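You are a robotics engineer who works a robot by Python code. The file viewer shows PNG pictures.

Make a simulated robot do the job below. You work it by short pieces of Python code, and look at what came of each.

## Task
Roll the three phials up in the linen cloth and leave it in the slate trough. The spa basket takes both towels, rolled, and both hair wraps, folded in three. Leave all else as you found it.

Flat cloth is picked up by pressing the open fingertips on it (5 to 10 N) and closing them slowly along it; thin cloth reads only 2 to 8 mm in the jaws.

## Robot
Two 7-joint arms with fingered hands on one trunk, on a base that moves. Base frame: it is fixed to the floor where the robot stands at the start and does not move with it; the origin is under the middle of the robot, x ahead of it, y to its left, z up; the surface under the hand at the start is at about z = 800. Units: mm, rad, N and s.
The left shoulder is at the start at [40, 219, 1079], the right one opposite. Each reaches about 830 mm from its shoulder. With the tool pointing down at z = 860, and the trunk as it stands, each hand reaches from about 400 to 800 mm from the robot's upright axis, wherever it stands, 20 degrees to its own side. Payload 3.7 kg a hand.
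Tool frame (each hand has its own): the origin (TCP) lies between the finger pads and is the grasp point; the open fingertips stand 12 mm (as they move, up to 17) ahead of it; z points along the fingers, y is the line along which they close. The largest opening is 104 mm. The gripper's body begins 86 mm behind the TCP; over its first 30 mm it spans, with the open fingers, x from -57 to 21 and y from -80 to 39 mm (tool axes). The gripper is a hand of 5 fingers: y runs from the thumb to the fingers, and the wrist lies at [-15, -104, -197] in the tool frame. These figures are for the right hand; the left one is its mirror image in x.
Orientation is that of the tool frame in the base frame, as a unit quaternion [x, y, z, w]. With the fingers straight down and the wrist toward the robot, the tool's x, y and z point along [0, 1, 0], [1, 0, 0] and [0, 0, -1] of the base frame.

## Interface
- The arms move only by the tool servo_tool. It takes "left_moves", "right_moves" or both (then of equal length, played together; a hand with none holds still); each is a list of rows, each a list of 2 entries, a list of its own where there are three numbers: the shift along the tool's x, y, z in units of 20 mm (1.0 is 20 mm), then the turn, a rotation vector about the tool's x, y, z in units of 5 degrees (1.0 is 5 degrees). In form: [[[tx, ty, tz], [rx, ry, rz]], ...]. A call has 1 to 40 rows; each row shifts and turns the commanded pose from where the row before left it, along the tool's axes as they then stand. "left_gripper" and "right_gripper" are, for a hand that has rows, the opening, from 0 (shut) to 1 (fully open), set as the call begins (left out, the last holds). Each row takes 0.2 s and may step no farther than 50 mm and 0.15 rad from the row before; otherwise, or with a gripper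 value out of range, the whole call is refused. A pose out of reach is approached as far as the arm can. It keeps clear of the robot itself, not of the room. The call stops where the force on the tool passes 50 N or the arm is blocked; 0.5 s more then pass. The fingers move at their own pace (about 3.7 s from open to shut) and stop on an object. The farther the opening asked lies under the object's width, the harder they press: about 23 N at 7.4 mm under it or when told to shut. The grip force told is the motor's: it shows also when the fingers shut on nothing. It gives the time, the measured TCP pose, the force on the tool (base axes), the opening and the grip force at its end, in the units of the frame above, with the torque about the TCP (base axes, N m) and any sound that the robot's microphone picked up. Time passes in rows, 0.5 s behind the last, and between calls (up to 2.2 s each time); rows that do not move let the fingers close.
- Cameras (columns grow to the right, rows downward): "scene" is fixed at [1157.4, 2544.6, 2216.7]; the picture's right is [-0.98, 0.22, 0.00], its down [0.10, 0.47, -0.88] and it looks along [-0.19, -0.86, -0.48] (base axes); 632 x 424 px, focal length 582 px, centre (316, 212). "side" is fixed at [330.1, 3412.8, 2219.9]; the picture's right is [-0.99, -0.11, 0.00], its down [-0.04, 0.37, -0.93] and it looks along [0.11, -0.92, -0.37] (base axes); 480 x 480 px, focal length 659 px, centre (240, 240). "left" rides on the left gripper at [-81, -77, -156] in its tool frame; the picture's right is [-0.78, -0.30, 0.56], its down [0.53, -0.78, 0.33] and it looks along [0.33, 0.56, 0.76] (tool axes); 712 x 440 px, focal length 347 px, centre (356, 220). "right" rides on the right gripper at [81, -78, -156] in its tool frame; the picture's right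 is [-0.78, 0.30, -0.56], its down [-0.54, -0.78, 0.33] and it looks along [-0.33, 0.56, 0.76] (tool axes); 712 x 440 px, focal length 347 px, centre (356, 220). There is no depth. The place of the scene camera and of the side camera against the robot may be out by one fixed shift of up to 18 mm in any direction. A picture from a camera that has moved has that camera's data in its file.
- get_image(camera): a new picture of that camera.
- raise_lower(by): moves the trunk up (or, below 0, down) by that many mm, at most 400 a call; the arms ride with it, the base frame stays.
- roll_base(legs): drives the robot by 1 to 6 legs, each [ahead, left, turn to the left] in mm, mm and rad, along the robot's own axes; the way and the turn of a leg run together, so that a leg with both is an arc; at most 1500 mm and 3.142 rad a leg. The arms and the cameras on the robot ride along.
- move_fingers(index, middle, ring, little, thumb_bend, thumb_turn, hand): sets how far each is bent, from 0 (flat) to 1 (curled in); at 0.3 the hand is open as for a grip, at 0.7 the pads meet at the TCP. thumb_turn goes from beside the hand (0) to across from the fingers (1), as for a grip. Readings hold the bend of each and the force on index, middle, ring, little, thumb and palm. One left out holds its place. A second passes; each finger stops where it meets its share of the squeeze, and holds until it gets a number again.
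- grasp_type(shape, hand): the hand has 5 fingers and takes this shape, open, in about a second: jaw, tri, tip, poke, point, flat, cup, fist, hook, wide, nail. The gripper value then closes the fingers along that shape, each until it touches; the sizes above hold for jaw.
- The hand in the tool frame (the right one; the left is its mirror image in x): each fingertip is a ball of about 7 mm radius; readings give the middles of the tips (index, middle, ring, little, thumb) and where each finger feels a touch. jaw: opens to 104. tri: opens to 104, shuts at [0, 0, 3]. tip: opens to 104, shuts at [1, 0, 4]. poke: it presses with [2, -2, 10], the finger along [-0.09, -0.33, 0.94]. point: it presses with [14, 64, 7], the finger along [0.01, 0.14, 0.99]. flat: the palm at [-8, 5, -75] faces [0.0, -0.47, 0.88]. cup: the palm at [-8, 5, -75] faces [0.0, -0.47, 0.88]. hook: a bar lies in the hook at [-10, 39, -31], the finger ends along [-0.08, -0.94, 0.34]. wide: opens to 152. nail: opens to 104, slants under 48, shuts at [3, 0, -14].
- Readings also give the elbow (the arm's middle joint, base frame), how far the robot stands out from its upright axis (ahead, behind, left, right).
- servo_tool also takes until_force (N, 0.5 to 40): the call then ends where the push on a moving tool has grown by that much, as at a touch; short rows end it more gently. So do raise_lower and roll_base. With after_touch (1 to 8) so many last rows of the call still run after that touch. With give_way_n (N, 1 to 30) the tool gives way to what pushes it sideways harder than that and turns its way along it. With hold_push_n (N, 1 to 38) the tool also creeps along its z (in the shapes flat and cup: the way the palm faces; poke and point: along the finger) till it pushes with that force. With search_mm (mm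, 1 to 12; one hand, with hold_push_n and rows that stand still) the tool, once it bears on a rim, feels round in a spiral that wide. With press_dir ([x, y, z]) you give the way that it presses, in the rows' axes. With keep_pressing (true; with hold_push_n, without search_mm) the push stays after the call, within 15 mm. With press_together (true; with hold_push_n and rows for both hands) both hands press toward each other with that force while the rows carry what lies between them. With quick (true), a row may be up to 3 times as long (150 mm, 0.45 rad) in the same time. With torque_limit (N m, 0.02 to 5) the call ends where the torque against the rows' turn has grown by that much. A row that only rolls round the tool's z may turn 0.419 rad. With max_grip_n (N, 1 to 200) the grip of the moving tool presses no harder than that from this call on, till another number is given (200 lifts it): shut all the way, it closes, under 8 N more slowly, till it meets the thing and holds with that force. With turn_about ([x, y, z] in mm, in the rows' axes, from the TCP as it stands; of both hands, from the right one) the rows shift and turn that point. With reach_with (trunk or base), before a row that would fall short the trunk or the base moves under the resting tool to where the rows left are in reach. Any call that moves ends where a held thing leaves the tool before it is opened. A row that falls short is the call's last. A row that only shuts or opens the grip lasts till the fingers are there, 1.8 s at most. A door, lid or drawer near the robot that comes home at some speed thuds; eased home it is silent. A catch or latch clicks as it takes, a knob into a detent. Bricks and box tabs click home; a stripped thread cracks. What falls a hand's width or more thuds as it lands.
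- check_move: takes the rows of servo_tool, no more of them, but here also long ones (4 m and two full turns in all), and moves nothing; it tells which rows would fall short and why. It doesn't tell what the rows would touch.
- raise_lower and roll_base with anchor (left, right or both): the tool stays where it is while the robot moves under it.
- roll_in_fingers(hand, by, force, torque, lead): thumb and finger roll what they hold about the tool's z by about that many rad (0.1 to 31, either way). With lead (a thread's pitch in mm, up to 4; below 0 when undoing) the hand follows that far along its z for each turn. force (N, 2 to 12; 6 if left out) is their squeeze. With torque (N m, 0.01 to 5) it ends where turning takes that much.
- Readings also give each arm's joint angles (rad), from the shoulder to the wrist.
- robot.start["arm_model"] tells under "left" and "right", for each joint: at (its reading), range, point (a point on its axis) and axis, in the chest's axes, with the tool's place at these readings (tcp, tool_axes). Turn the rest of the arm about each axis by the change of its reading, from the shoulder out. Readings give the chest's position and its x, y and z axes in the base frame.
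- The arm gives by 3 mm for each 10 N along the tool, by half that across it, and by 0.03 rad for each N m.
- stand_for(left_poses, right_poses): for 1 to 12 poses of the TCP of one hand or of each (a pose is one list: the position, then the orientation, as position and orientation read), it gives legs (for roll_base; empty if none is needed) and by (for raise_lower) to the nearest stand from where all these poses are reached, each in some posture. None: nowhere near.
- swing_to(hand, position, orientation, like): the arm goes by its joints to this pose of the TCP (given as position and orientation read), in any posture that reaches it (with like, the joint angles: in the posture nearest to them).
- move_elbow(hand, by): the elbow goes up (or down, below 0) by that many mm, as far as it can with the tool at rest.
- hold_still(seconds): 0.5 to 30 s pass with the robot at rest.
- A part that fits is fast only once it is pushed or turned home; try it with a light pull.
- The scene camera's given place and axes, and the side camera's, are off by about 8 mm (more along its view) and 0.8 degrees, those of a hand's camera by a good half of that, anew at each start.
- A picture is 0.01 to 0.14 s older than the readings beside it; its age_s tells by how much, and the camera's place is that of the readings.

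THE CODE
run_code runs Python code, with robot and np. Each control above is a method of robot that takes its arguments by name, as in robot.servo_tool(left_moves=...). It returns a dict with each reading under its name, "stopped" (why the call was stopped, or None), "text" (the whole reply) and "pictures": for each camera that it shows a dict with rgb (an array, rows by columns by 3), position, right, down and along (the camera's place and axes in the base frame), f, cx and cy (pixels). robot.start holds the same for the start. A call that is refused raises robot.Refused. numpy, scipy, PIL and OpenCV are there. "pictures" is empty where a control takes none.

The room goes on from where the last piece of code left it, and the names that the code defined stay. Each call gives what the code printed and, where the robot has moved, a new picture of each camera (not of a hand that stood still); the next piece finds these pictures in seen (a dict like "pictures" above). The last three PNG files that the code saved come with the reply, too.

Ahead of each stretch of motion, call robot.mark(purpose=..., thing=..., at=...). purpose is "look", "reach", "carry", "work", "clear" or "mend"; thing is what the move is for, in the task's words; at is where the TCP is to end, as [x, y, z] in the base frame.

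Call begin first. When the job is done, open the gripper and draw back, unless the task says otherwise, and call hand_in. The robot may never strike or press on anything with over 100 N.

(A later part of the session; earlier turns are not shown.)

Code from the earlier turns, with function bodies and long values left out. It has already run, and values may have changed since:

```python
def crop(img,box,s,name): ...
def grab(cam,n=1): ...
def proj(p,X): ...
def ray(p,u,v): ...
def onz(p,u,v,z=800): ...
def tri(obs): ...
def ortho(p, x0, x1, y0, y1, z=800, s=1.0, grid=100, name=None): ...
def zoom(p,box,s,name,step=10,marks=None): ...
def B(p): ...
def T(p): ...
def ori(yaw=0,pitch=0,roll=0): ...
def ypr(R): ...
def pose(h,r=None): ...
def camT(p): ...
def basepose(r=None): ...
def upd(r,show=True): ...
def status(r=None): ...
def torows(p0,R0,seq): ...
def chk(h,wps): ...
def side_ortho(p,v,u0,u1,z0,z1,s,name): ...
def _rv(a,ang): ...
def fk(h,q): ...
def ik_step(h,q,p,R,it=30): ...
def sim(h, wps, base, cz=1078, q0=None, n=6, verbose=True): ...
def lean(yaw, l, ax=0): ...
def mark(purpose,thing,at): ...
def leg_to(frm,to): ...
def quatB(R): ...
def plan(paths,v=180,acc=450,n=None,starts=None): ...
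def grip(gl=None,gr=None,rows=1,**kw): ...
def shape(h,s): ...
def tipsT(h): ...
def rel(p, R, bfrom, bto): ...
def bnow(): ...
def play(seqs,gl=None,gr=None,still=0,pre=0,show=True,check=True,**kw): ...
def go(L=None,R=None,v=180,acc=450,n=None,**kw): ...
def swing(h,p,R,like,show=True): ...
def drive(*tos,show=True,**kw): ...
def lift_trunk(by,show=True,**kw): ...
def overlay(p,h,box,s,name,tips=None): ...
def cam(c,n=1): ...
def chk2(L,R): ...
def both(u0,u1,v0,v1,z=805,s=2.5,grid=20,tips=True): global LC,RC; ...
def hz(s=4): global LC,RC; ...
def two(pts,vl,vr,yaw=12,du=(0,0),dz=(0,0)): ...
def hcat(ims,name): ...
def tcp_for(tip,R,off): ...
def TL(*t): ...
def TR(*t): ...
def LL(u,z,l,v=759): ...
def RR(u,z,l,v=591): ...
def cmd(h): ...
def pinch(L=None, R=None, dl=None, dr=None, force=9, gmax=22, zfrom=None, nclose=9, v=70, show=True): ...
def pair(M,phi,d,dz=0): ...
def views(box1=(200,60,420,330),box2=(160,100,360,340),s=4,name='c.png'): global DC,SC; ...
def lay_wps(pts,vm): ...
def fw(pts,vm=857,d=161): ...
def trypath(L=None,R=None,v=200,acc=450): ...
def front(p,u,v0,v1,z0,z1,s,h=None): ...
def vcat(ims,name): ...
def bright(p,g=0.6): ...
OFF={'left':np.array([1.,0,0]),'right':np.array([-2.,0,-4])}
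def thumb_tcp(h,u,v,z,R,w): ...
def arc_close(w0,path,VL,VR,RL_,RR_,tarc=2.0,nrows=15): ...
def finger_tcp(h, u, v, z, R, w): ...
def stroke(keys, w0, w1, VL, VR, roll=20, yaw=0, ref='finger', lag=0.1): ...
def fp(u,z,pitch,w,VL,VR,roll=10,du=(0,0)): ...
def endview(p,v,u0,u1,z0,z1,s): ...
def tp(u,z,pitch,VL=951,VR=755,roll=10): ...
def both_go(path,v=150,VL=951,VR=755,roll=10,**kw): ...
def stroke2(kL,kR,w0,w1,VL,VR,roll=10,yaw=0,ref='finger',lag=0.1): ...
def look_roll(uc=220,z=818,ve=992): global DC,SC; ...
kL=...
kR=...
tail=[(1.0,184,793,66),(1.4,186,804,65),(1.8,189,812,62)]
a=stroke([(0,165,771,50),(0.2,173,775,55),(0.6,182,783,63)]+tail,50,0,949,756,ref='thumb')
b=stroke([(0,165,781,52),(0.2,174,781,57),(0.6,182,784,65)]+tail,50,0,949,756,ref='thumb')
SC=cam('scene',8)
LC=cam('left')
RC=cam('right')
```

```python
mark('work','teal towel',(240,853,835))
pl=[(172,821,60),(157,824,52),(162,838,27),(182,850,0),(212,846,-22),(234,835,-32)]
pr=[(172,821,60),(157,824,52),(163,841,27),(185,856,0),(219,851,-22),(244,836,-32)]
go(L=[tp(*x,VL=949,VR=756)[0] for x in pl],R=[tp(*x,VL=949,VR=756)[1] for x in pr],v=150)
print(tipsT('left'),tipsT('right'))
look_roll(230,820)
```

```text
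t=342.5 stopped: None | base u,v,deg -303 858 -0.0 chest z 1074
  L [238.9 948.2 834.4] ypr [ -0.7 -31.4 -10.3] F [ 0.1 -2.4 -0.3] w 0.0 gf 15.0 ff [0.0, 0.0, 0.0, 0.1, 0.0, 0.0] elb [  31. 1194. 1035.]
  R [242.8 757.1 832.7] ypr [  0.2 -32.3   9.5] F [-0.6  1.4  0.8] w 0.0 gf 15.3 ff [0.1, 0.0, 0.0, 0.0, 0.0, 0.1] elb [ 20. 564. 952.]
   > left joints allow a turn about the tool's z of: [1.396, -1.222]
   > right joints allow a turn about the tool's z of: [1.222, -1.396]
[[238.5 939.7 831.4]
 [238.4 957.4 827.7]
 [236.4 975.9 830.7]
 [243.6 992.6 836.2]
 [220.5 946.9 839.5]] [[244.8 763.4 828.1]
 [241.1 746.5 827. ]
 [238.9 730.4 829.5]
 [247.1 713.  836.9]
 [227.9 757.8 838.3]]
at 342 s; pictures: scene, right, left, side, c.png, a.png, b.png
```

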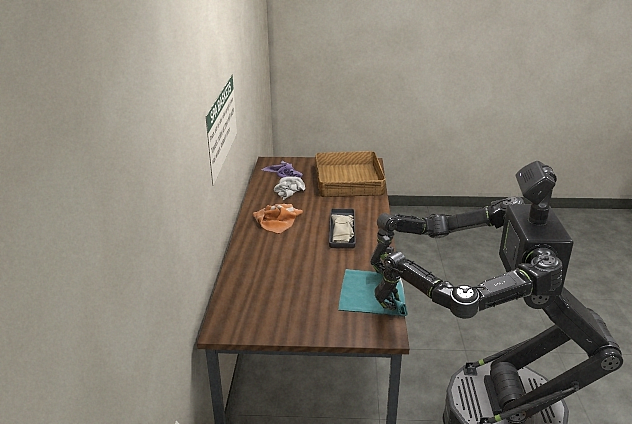

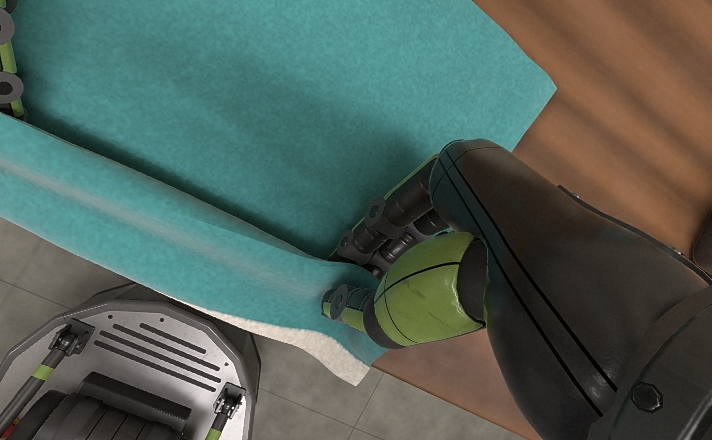

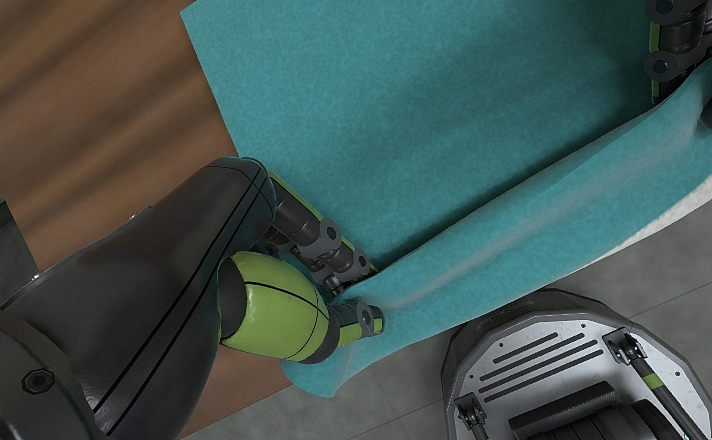

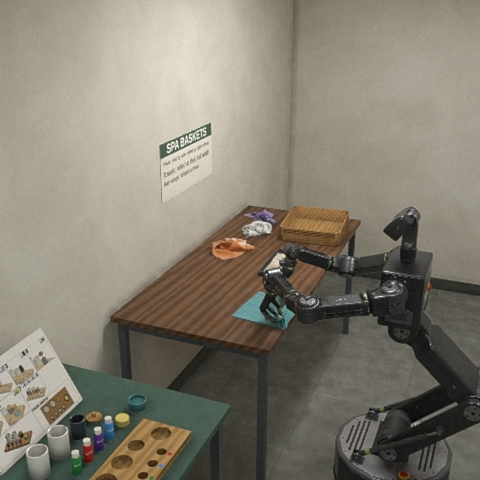

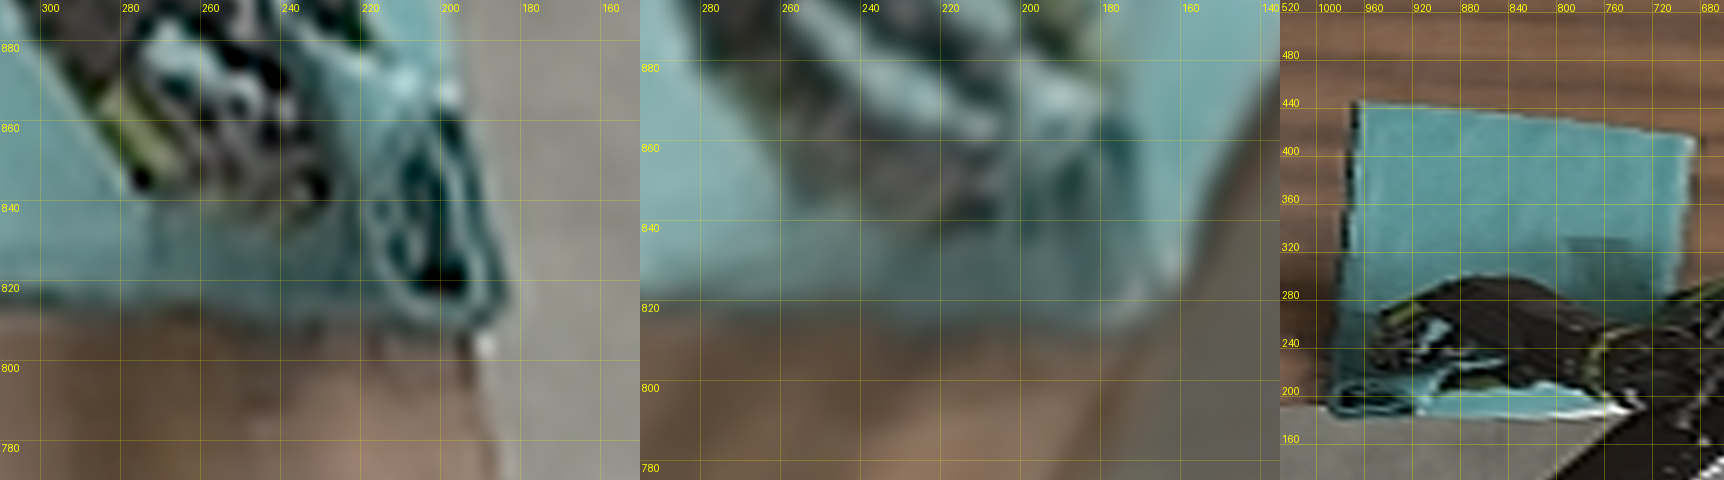

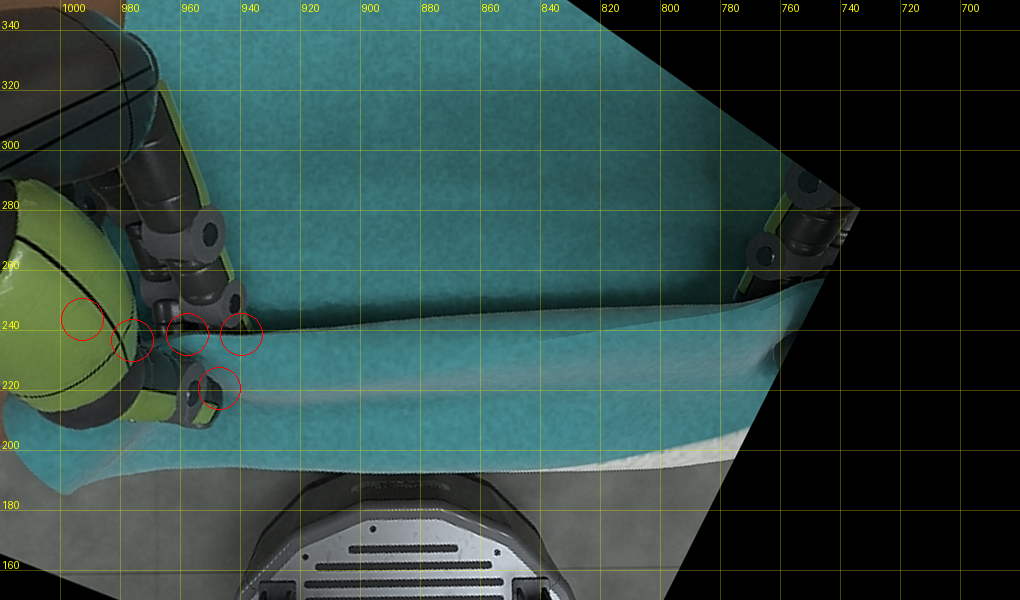

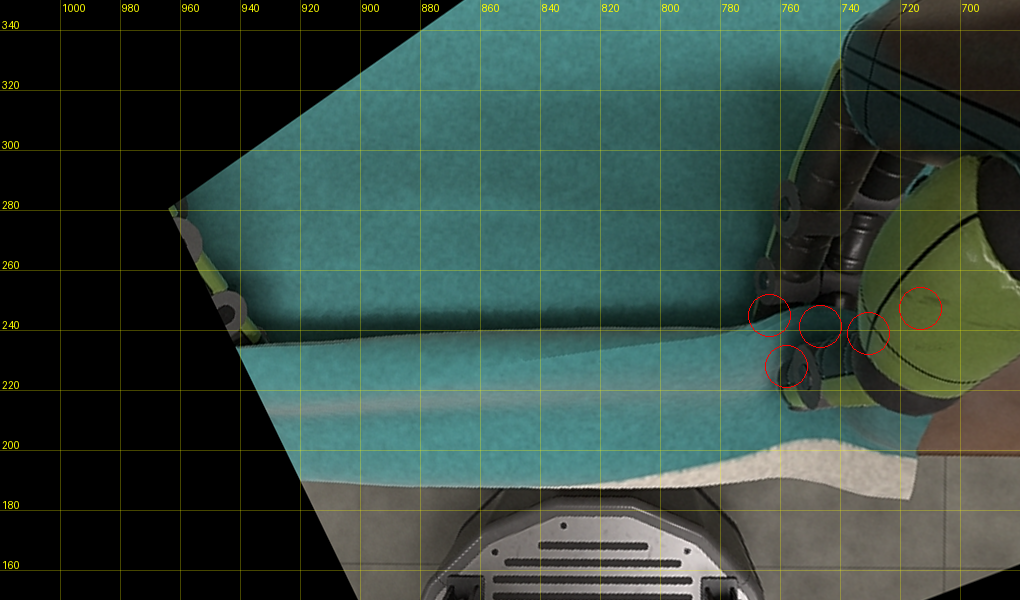

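```python
kL=[(0,219,840,-32),(0.2,223,841,-27),(0.4,227,841,-20),(0.6,230,840,-13),(0.8,231,839,-6),(1.0,232,838,1),(1.4,232,836,9),(1.8,232,835,14)]
kR=[(0,232,841,-32),(0.2,234,841,-27),(0.4,235,841,-20),(0.6,235,840,-13),(0.8,235,839,-6),(1.0,235,838,1),(1.4,235,836,9),(1.8,235,835,14)]
play(stroke2(kL,kR,0,50,949,756,ref='thumb'),gl=50/104,gr=50/104)
print(tipsT('left'),tipsT('right'))
look_roll(230,822)
```

```text
t=344.6 stopped: None | base u,v,deg -303 858 -0.0 chest z 1074
  L [268.1 949.3 845.9] ypr [ -0.2  14.6 -10.3] F [-0.  -0.7 -0.3] w 50.2 gf 0.0 ff [0.1, 0.0, 0.0, 0.0, 0.0, 0.0] elb [ -13. 1263. 1012.]
  R [266.  755.8 843. ] ypr [ 0.2 13.9  9.7] F [-0.1 -0.3  0.8] w 49.8 gf 0.1 ff [0.1, 0.0, 0.1, 0.0, 0.0, 0.0] elb [-48. 492. 893.]
   > left joints allow a turn about the tool's z of: [0.698, -2.094]
   > right joints allow a turn about the tool's z of: [1.047, -3.491]
[[300.6 942.4 850.2]
 [300.9 959.3 848. ]
 [301.9 976.6 849.1]
 [300.9 993.9 858.6]
 [237.8 949.5 834.2]] [[297.6 761.8 848.1]
 [298.2 746.2 844.6]
 [300.1 729.  846.1]
 [299.3 710.9 856. ]
 [235.  756.4 832.2]]
at 345 s; pictures: scene, right, left, side, c.png, a.png, b.png
```

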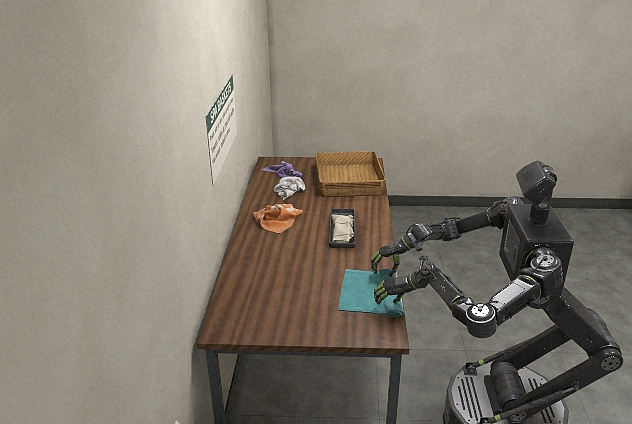

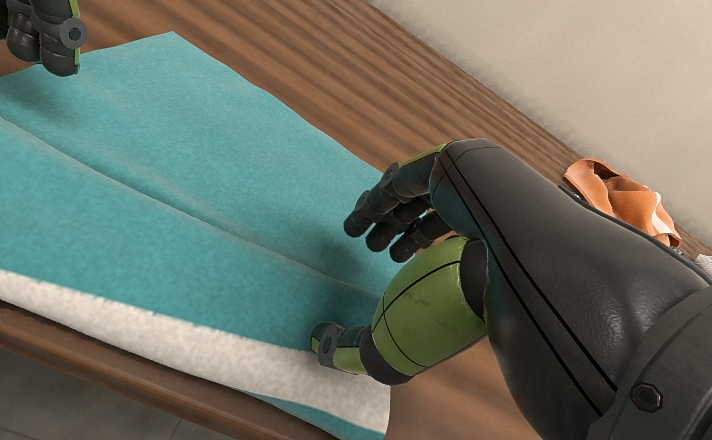

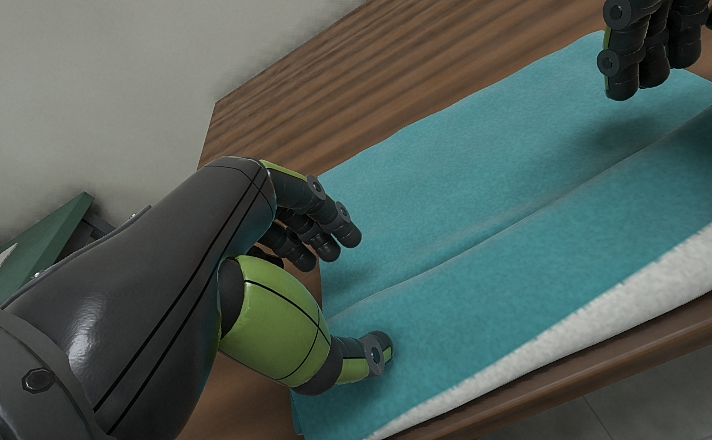

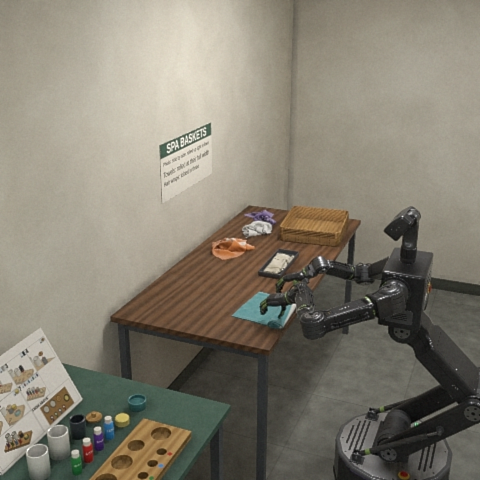

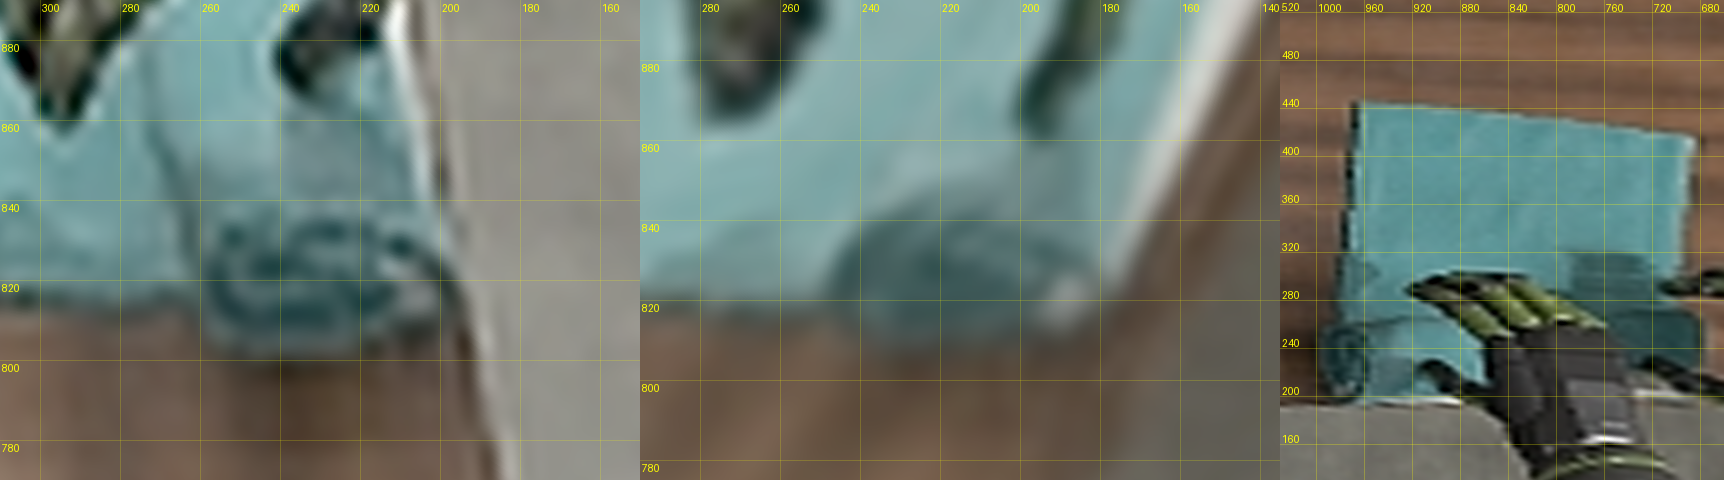

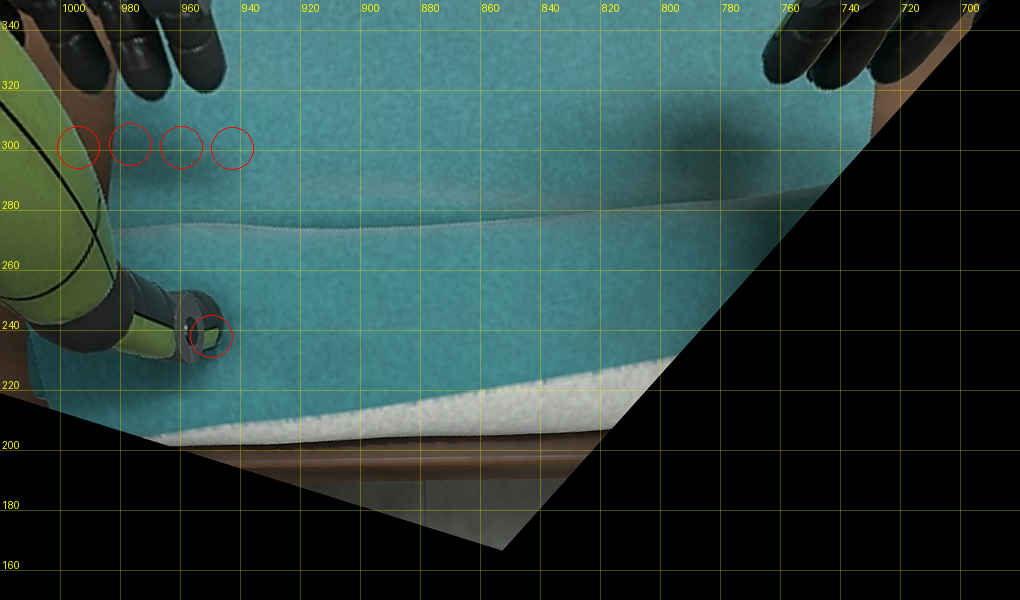

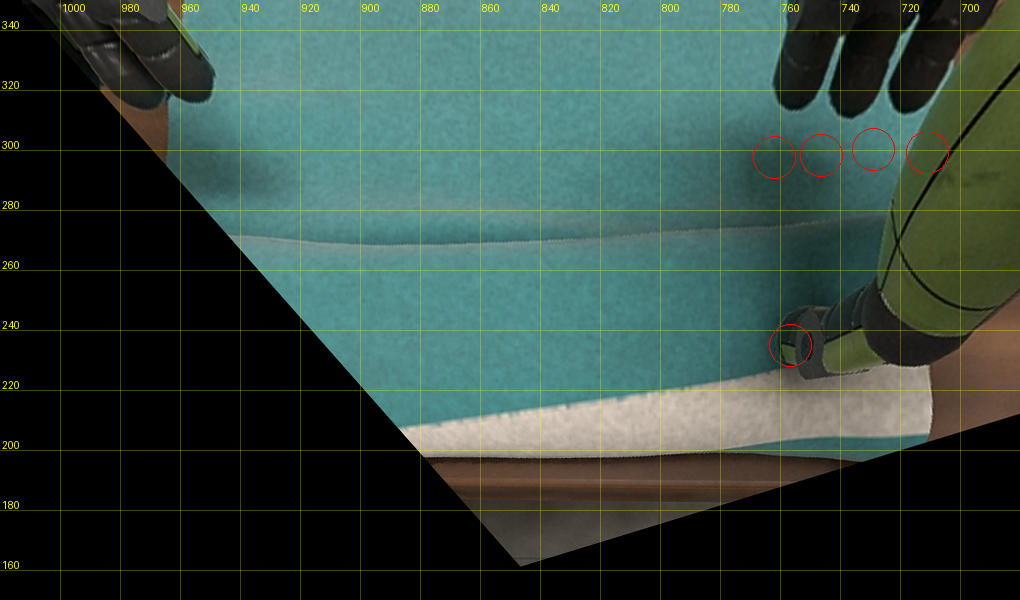

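```python
def fetch(uf,ur,VL=949,VR=756,zt=848,zp=820,w=50,start=None,show=True):
    # uf=(left,right) where the fingertips land on the pack; they draw it back to 207 and the thumbs come from below
    sq={}
    for i,h in enumerate(('left','right')):
        t0=tipsT(h)[1]-OFF[h]; p0=ypr(cmd(h)[1])[1]; u=uf[i]
        keys=[(0,t0[0],t0[2],p0),(0.4,t0[0]-0.25*(t0[0]-u),zt+8,10),(1.0,u+3,zt+2,12),(1.4,u,zp+6,20),(1.6,u-1,zp,24),(2.0,(u+ur)/2,zp,36),(2.4,ur+1,zp,46),(2.6,ur,zp+1,50)]
        sq[h]=stroke(keys,w,w,VL,VR)[h]
    play(sq,show=show)
def take(VL=949,VR=756,w=50,g=15):
    sq={}
    for h in('left','right'):
        t0=tipsT(h)[4]-OFF[h]
        keys=[(0,t0[0],t0[2],50),(0.2,(t0[0]+182)/2,t0[2]+3,55),(0.6,181,783,63),(1.0,183,793,66),(1.4,185,804,65),(1.8,187,812,62)]
        sq[h]=stroke(keys,w,0,VL,VR,ref='thumb')[h]
    play(sq,gl=0,gr=0,still=2,max_grip_n=g)
mark('reach','teal towel',(192,853,817))
fetch((220,221),207,VL=946,VR=754)
print(tipsT('left'),tipsT('right'))
look_roll(210,815)
```

```text
t=347.6 stopped: None | base u,v,deg -303 858 -0.0 chest z 1074
  L [187.3 946.4 800.2] ypr [-0.4 50.4 -9.9] F [ 0.3 -0.8 -0.2] w 50.2 gf 0.0 ff [0.1, 0.0, 0.0, 0.0, 0.1, 0.0] elb [ -69. 1276.  920.]
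  R [180.1 753.3 798. ] ypr [ 0.6 49.9  9.6] F [-0.2 -0.1  2.7] w 50.2 gf 0.0 ff [0.0, 0.1, 0.0, 0.1, 0.1, 0.1] elb [-191.  456.  824.]
   > left joints allow a turn about the tool's z of: [2.094, -2.094]
   > right joints allow a turn about the tool's z of: [1.571, -2.094]
[[211.2 939.4 822.7]
 [212.7 956.4 821.2]
 [211.9 974.1 822.2]
 [206.4 991.  829.8]
 [169.6 946.6 773.1]] [[202.6 759.5 820.7]
 [205.2 743.9 818.2]
 [205.2 726.6 818.8]
 [199.6 708.5 828.1]
 [161.3 753.8 771. ]]
at 348 s; pictures: scene, right, left, side, c.png, a.png, b.png
```

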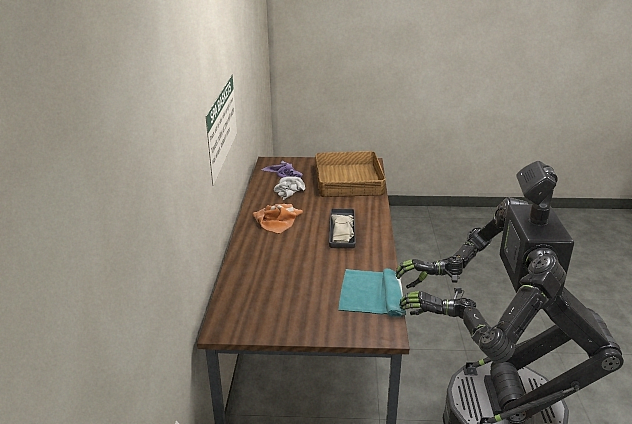

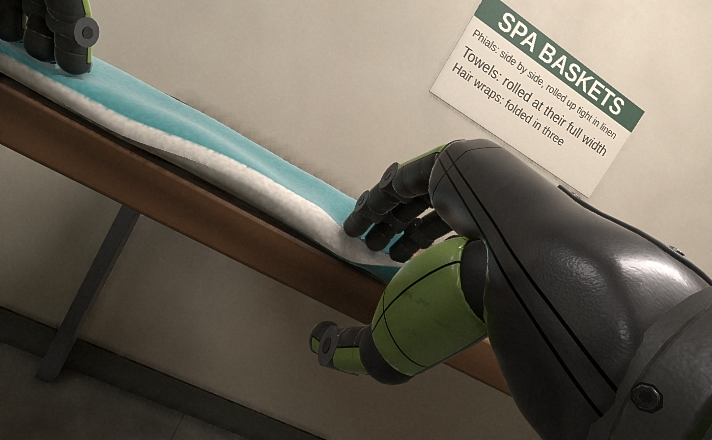

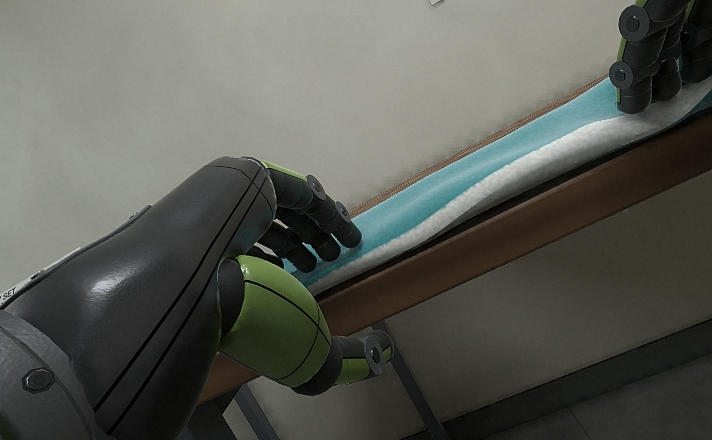

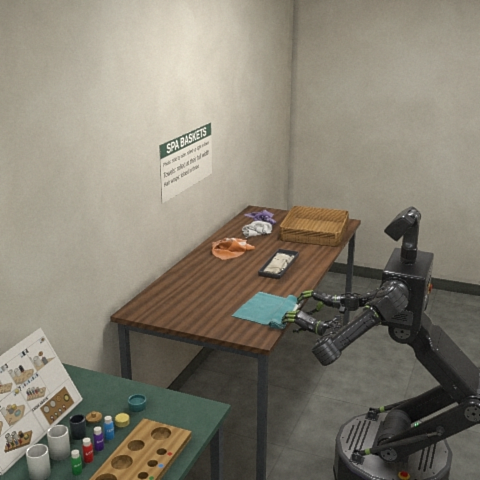

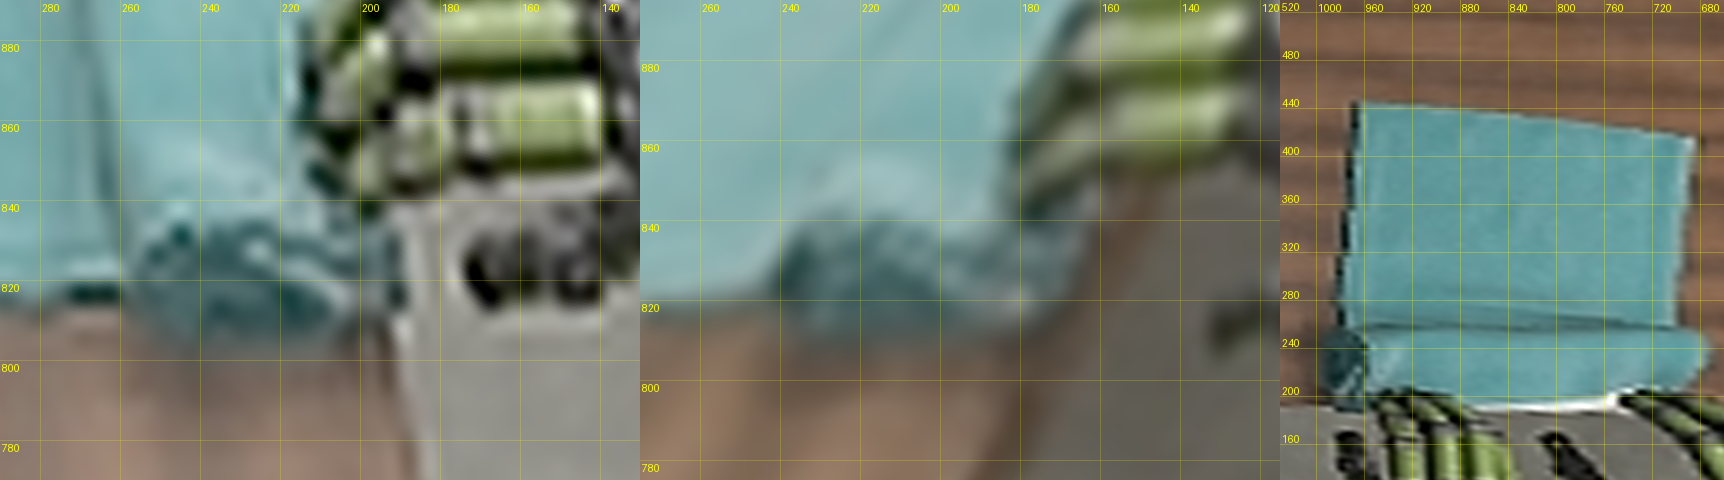

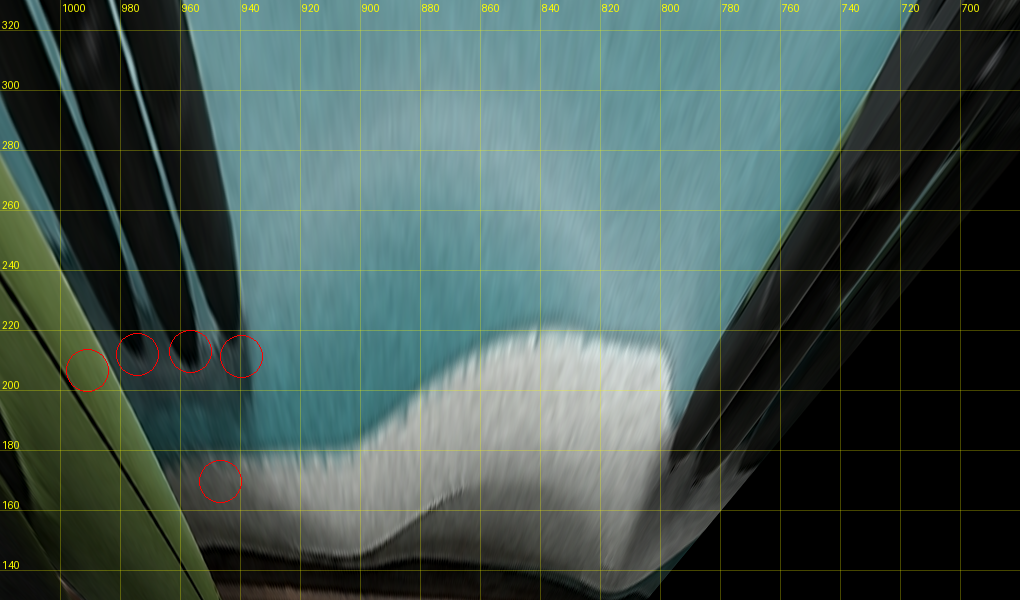

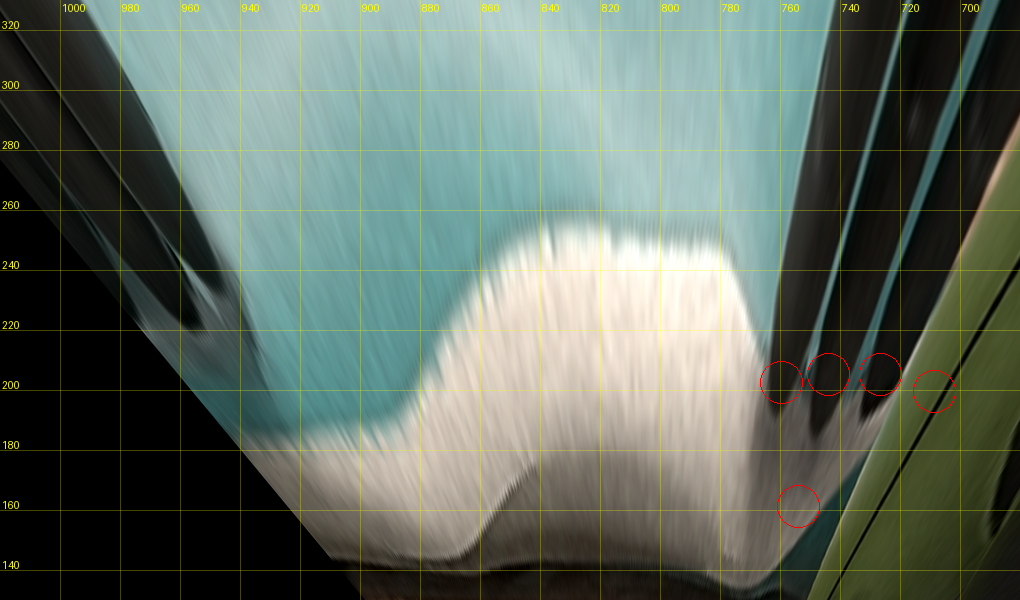

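```python
keys=[(0,207,821.5,50),(0.4,212,842,40),(0.8,230,840,30),(1.2,231,819,29),(1.4,229,818.5,31),(1.8,218,818.5,41),(2.2,210,819,50)]
mark('mend','teal towel',(187,850,800))
play(stroke(keys,50,50,946,754))
print(tipsT('left'),tipsT('right'))
look_roll(210,815)
LC=cam('left');RC=cam('right')
zoom(LC,(150,50,712,440),1.5,'a.png',step=0);zoom(RC,(0,50,562,440),1.5,'b.png',step=0)
```

```text
t=350.3 stopped: None | base u,v,deg -303 858 -0.0 chest z 1074
  L [189.  945.4 798.5] ypr [ -0.2  50.8 -10.4] F [ 0.7 -0.7  1.4] w 49.8 gf 0.0 ff [0.1, 0.0, 0.0, 0.0, 0.0, 0.0] elb [ -67. 1275.  920.]
  R [183.9 754.  797.7] ypr [ 0.8 49.9  9.3] F [ 1.5 -0.8  5.2] w 50.8 gf 0.0 ff [0.0, 0.1, 0.1, 0.1, 0.0, 0.0] elb [-193.  461.  820.]
   > left joints allow a turn about the tool's z of: [2.094, -2.094]
   > right joints allow a turn about the tool's z of: [1.571, -2.094]
[[212.7 938.4 821.2]
 [213.9 954.1 819.4]
 [213.5 973.1 820.5]
 [208.  990.  828. ]
 [171.4 945.5 771.2]] [[207.3 760.8 820.6]
 [209.  744.7 818. ]
 [210.5 727.  819. ]
 [203.5 709.3 827.9]
 [165.2 754.5 770.7]]
at 350 s; pictures: scene, right, side, c.png, a.png, b.png
```

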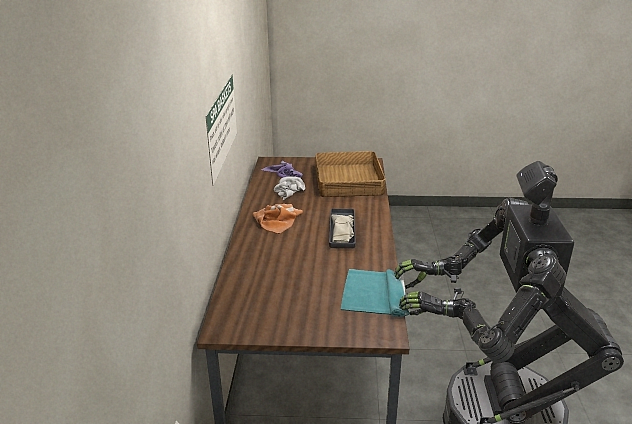

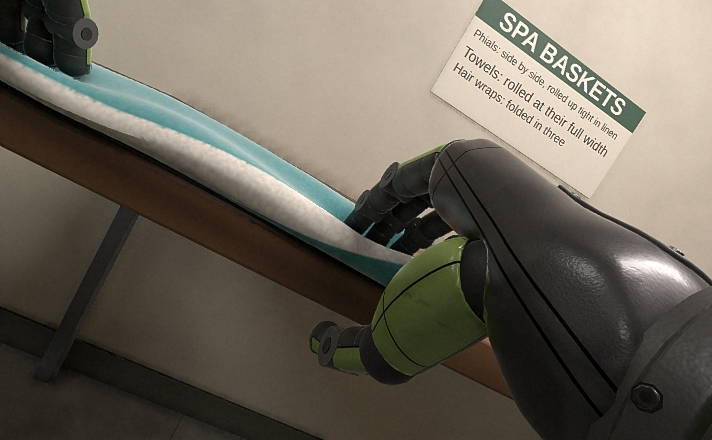

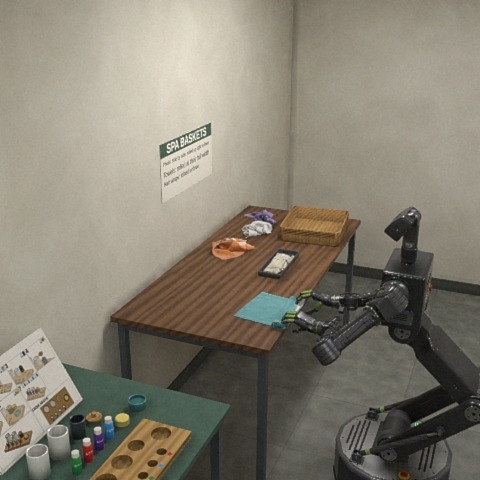

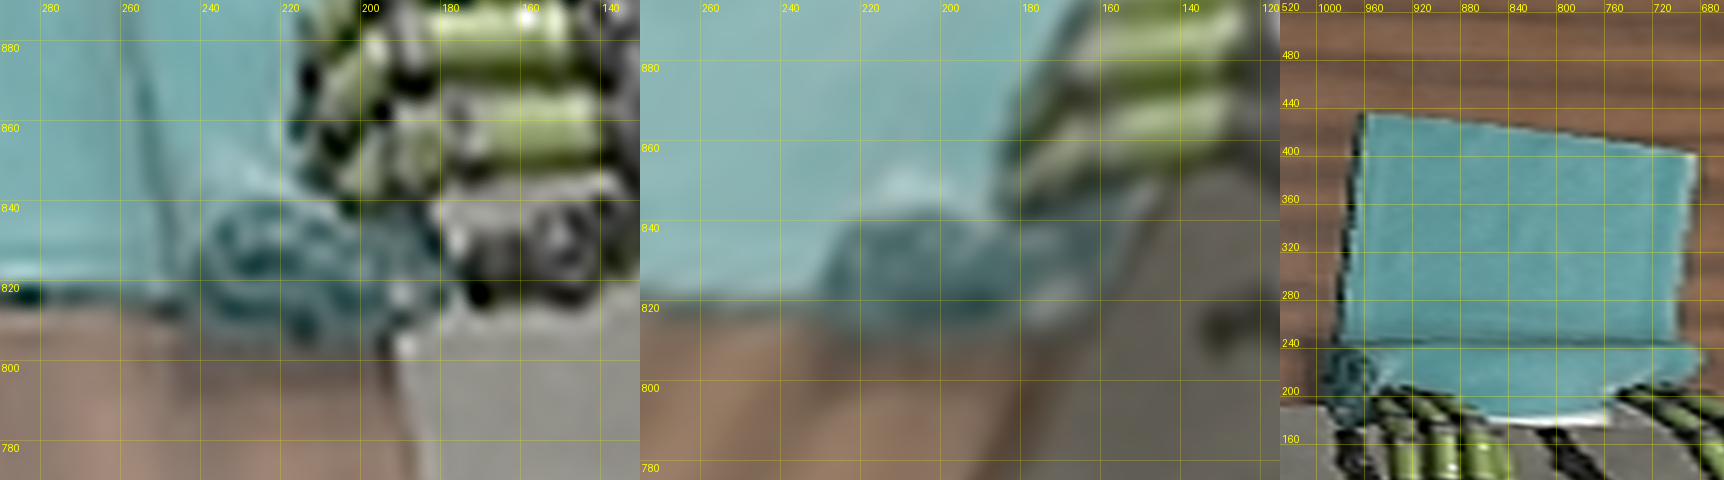

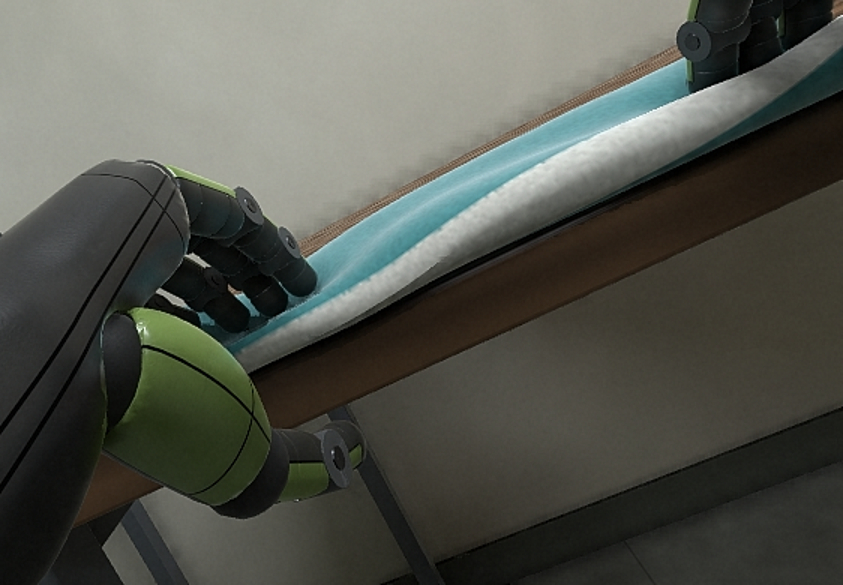

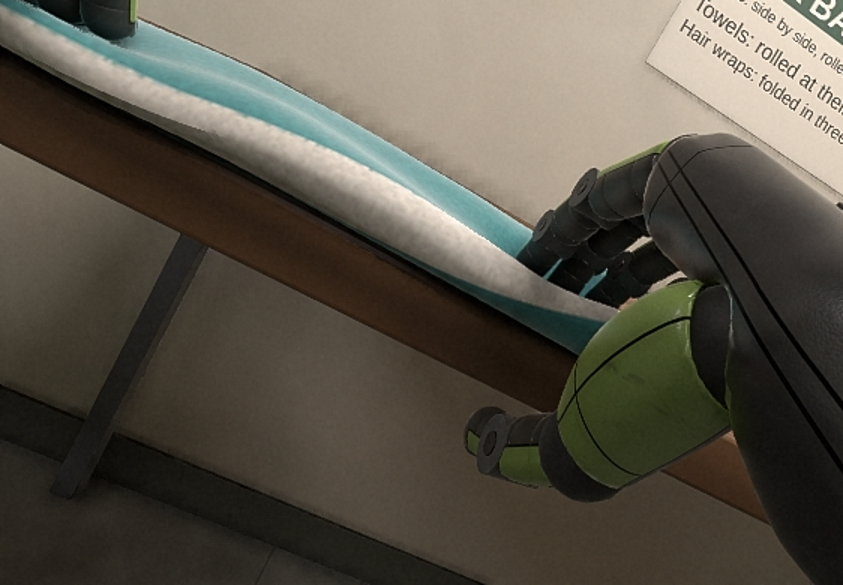

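```python
mark('reach','teal towel',(192,850,817))
take(VL=946,VR=754)
print(tipsT('left'),tipsT('right'))
mark('work','teal towel',(247,846,838))
pl=[(165,821,60),(137,824,52),(146,843,27),(175,860,0),(220,854,-22),(251,838,-32)]
pr=[(165,821,60),(138,824,52),(146,843,27),(173,860,0),(214,854,-22),(243,838,-32)]
VLs=[946,946,945,943,941,940];
go(L=[tp(*x,VL=v)[0] for x,v in zip(pl,VLs)],R=[tp(*x,VR=v-192)[1] for x,v in zip(pr,VLs)],v=160)
print(tipsT('left'),tipsT('right'))
look_roll(240,822,ve=988)
```

```text
t=353.0 stopped: None | base u,v,deg -303 858 -0.0 chest z 1074
  L [192.9 946.7 819.9] ypr [  0.   62.6 -10.5] F [ 0.5 -0.6  0.6] w 0.0 gf 14.9 ff [0.0, 0.0, 0.0, 0.0, 0.1, 0.0] elb [ -70. 1270.  911.]
  R [187.6 753.5 817.8] ypr [ 0.9 62.1  9. ] F [ 1.4 -0.3  4.5] w 0.0 gf 14.8 ff [0.0, 0.1, 0.0, 0.0, 0.0, 0.0] elb [-210.  472.  810.]
   > left joints allow a turn about the tool's z of: [2.094, -2.618]
   > right joints allow a turn about the tool's z of: [1.571, -2.269]
[[198.3 938.5 822.5]
 [200.5 957.  819.7]
 [197.1 974.2 818.2]
 [190.4 991.1 824.5]
 [190.7 945.5 807.4]] [[193.2 762.9 820. ]
 [197.8 744.5 821.2]
 [193.8 725.4 817.7]
 [184.5 708.6 822.7]
 [184.3 755.1 803.7]]
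t=357.2 stopped: None | base u,v,deg -303 858 -0.0 chest z 1074
  L [256.1 938.8 838.6] ypr [ -0.2 -31.3 -10.3] F [-0.6 -2.9  0. ] w 0.0 gf 15.1 ff [0.0, 0.0, 0.0, 0.1, 0.0, 0.0] elb [  37. 1173. 1026.]
  R [242.2 748.5 835. ] ypr [  0.1 -32.5   9.6] F [0.1 2.4 0.8] w 0.0 gf 14.2 ff [0.0, 0.1, 0.1, 0.0, 0.0, 0.1] elb [ 18. 557. 954.]
   > left joints allow a turn about the tool's z of: [1.222, -1.047]
   > right joints allow a turn about the tool's z of: [1.222, -1.396]
[[258.5 933.1 833.9]
 [254.7 947.8 831.8]
 [253.4 966.5 834.5]
 [261.  983.1 840.9]
 [243.8 937.7 841.7]] [[243.2 757.2 829.6]
 [244.  739.1 827. ]
 [239.5 722.3 832.7]
 [247.2 703.6 838. ]
 [228.  749.3 839.6]]
at 357 s; pictures: scene, right, left, side, c.png, a.png, b.png
```

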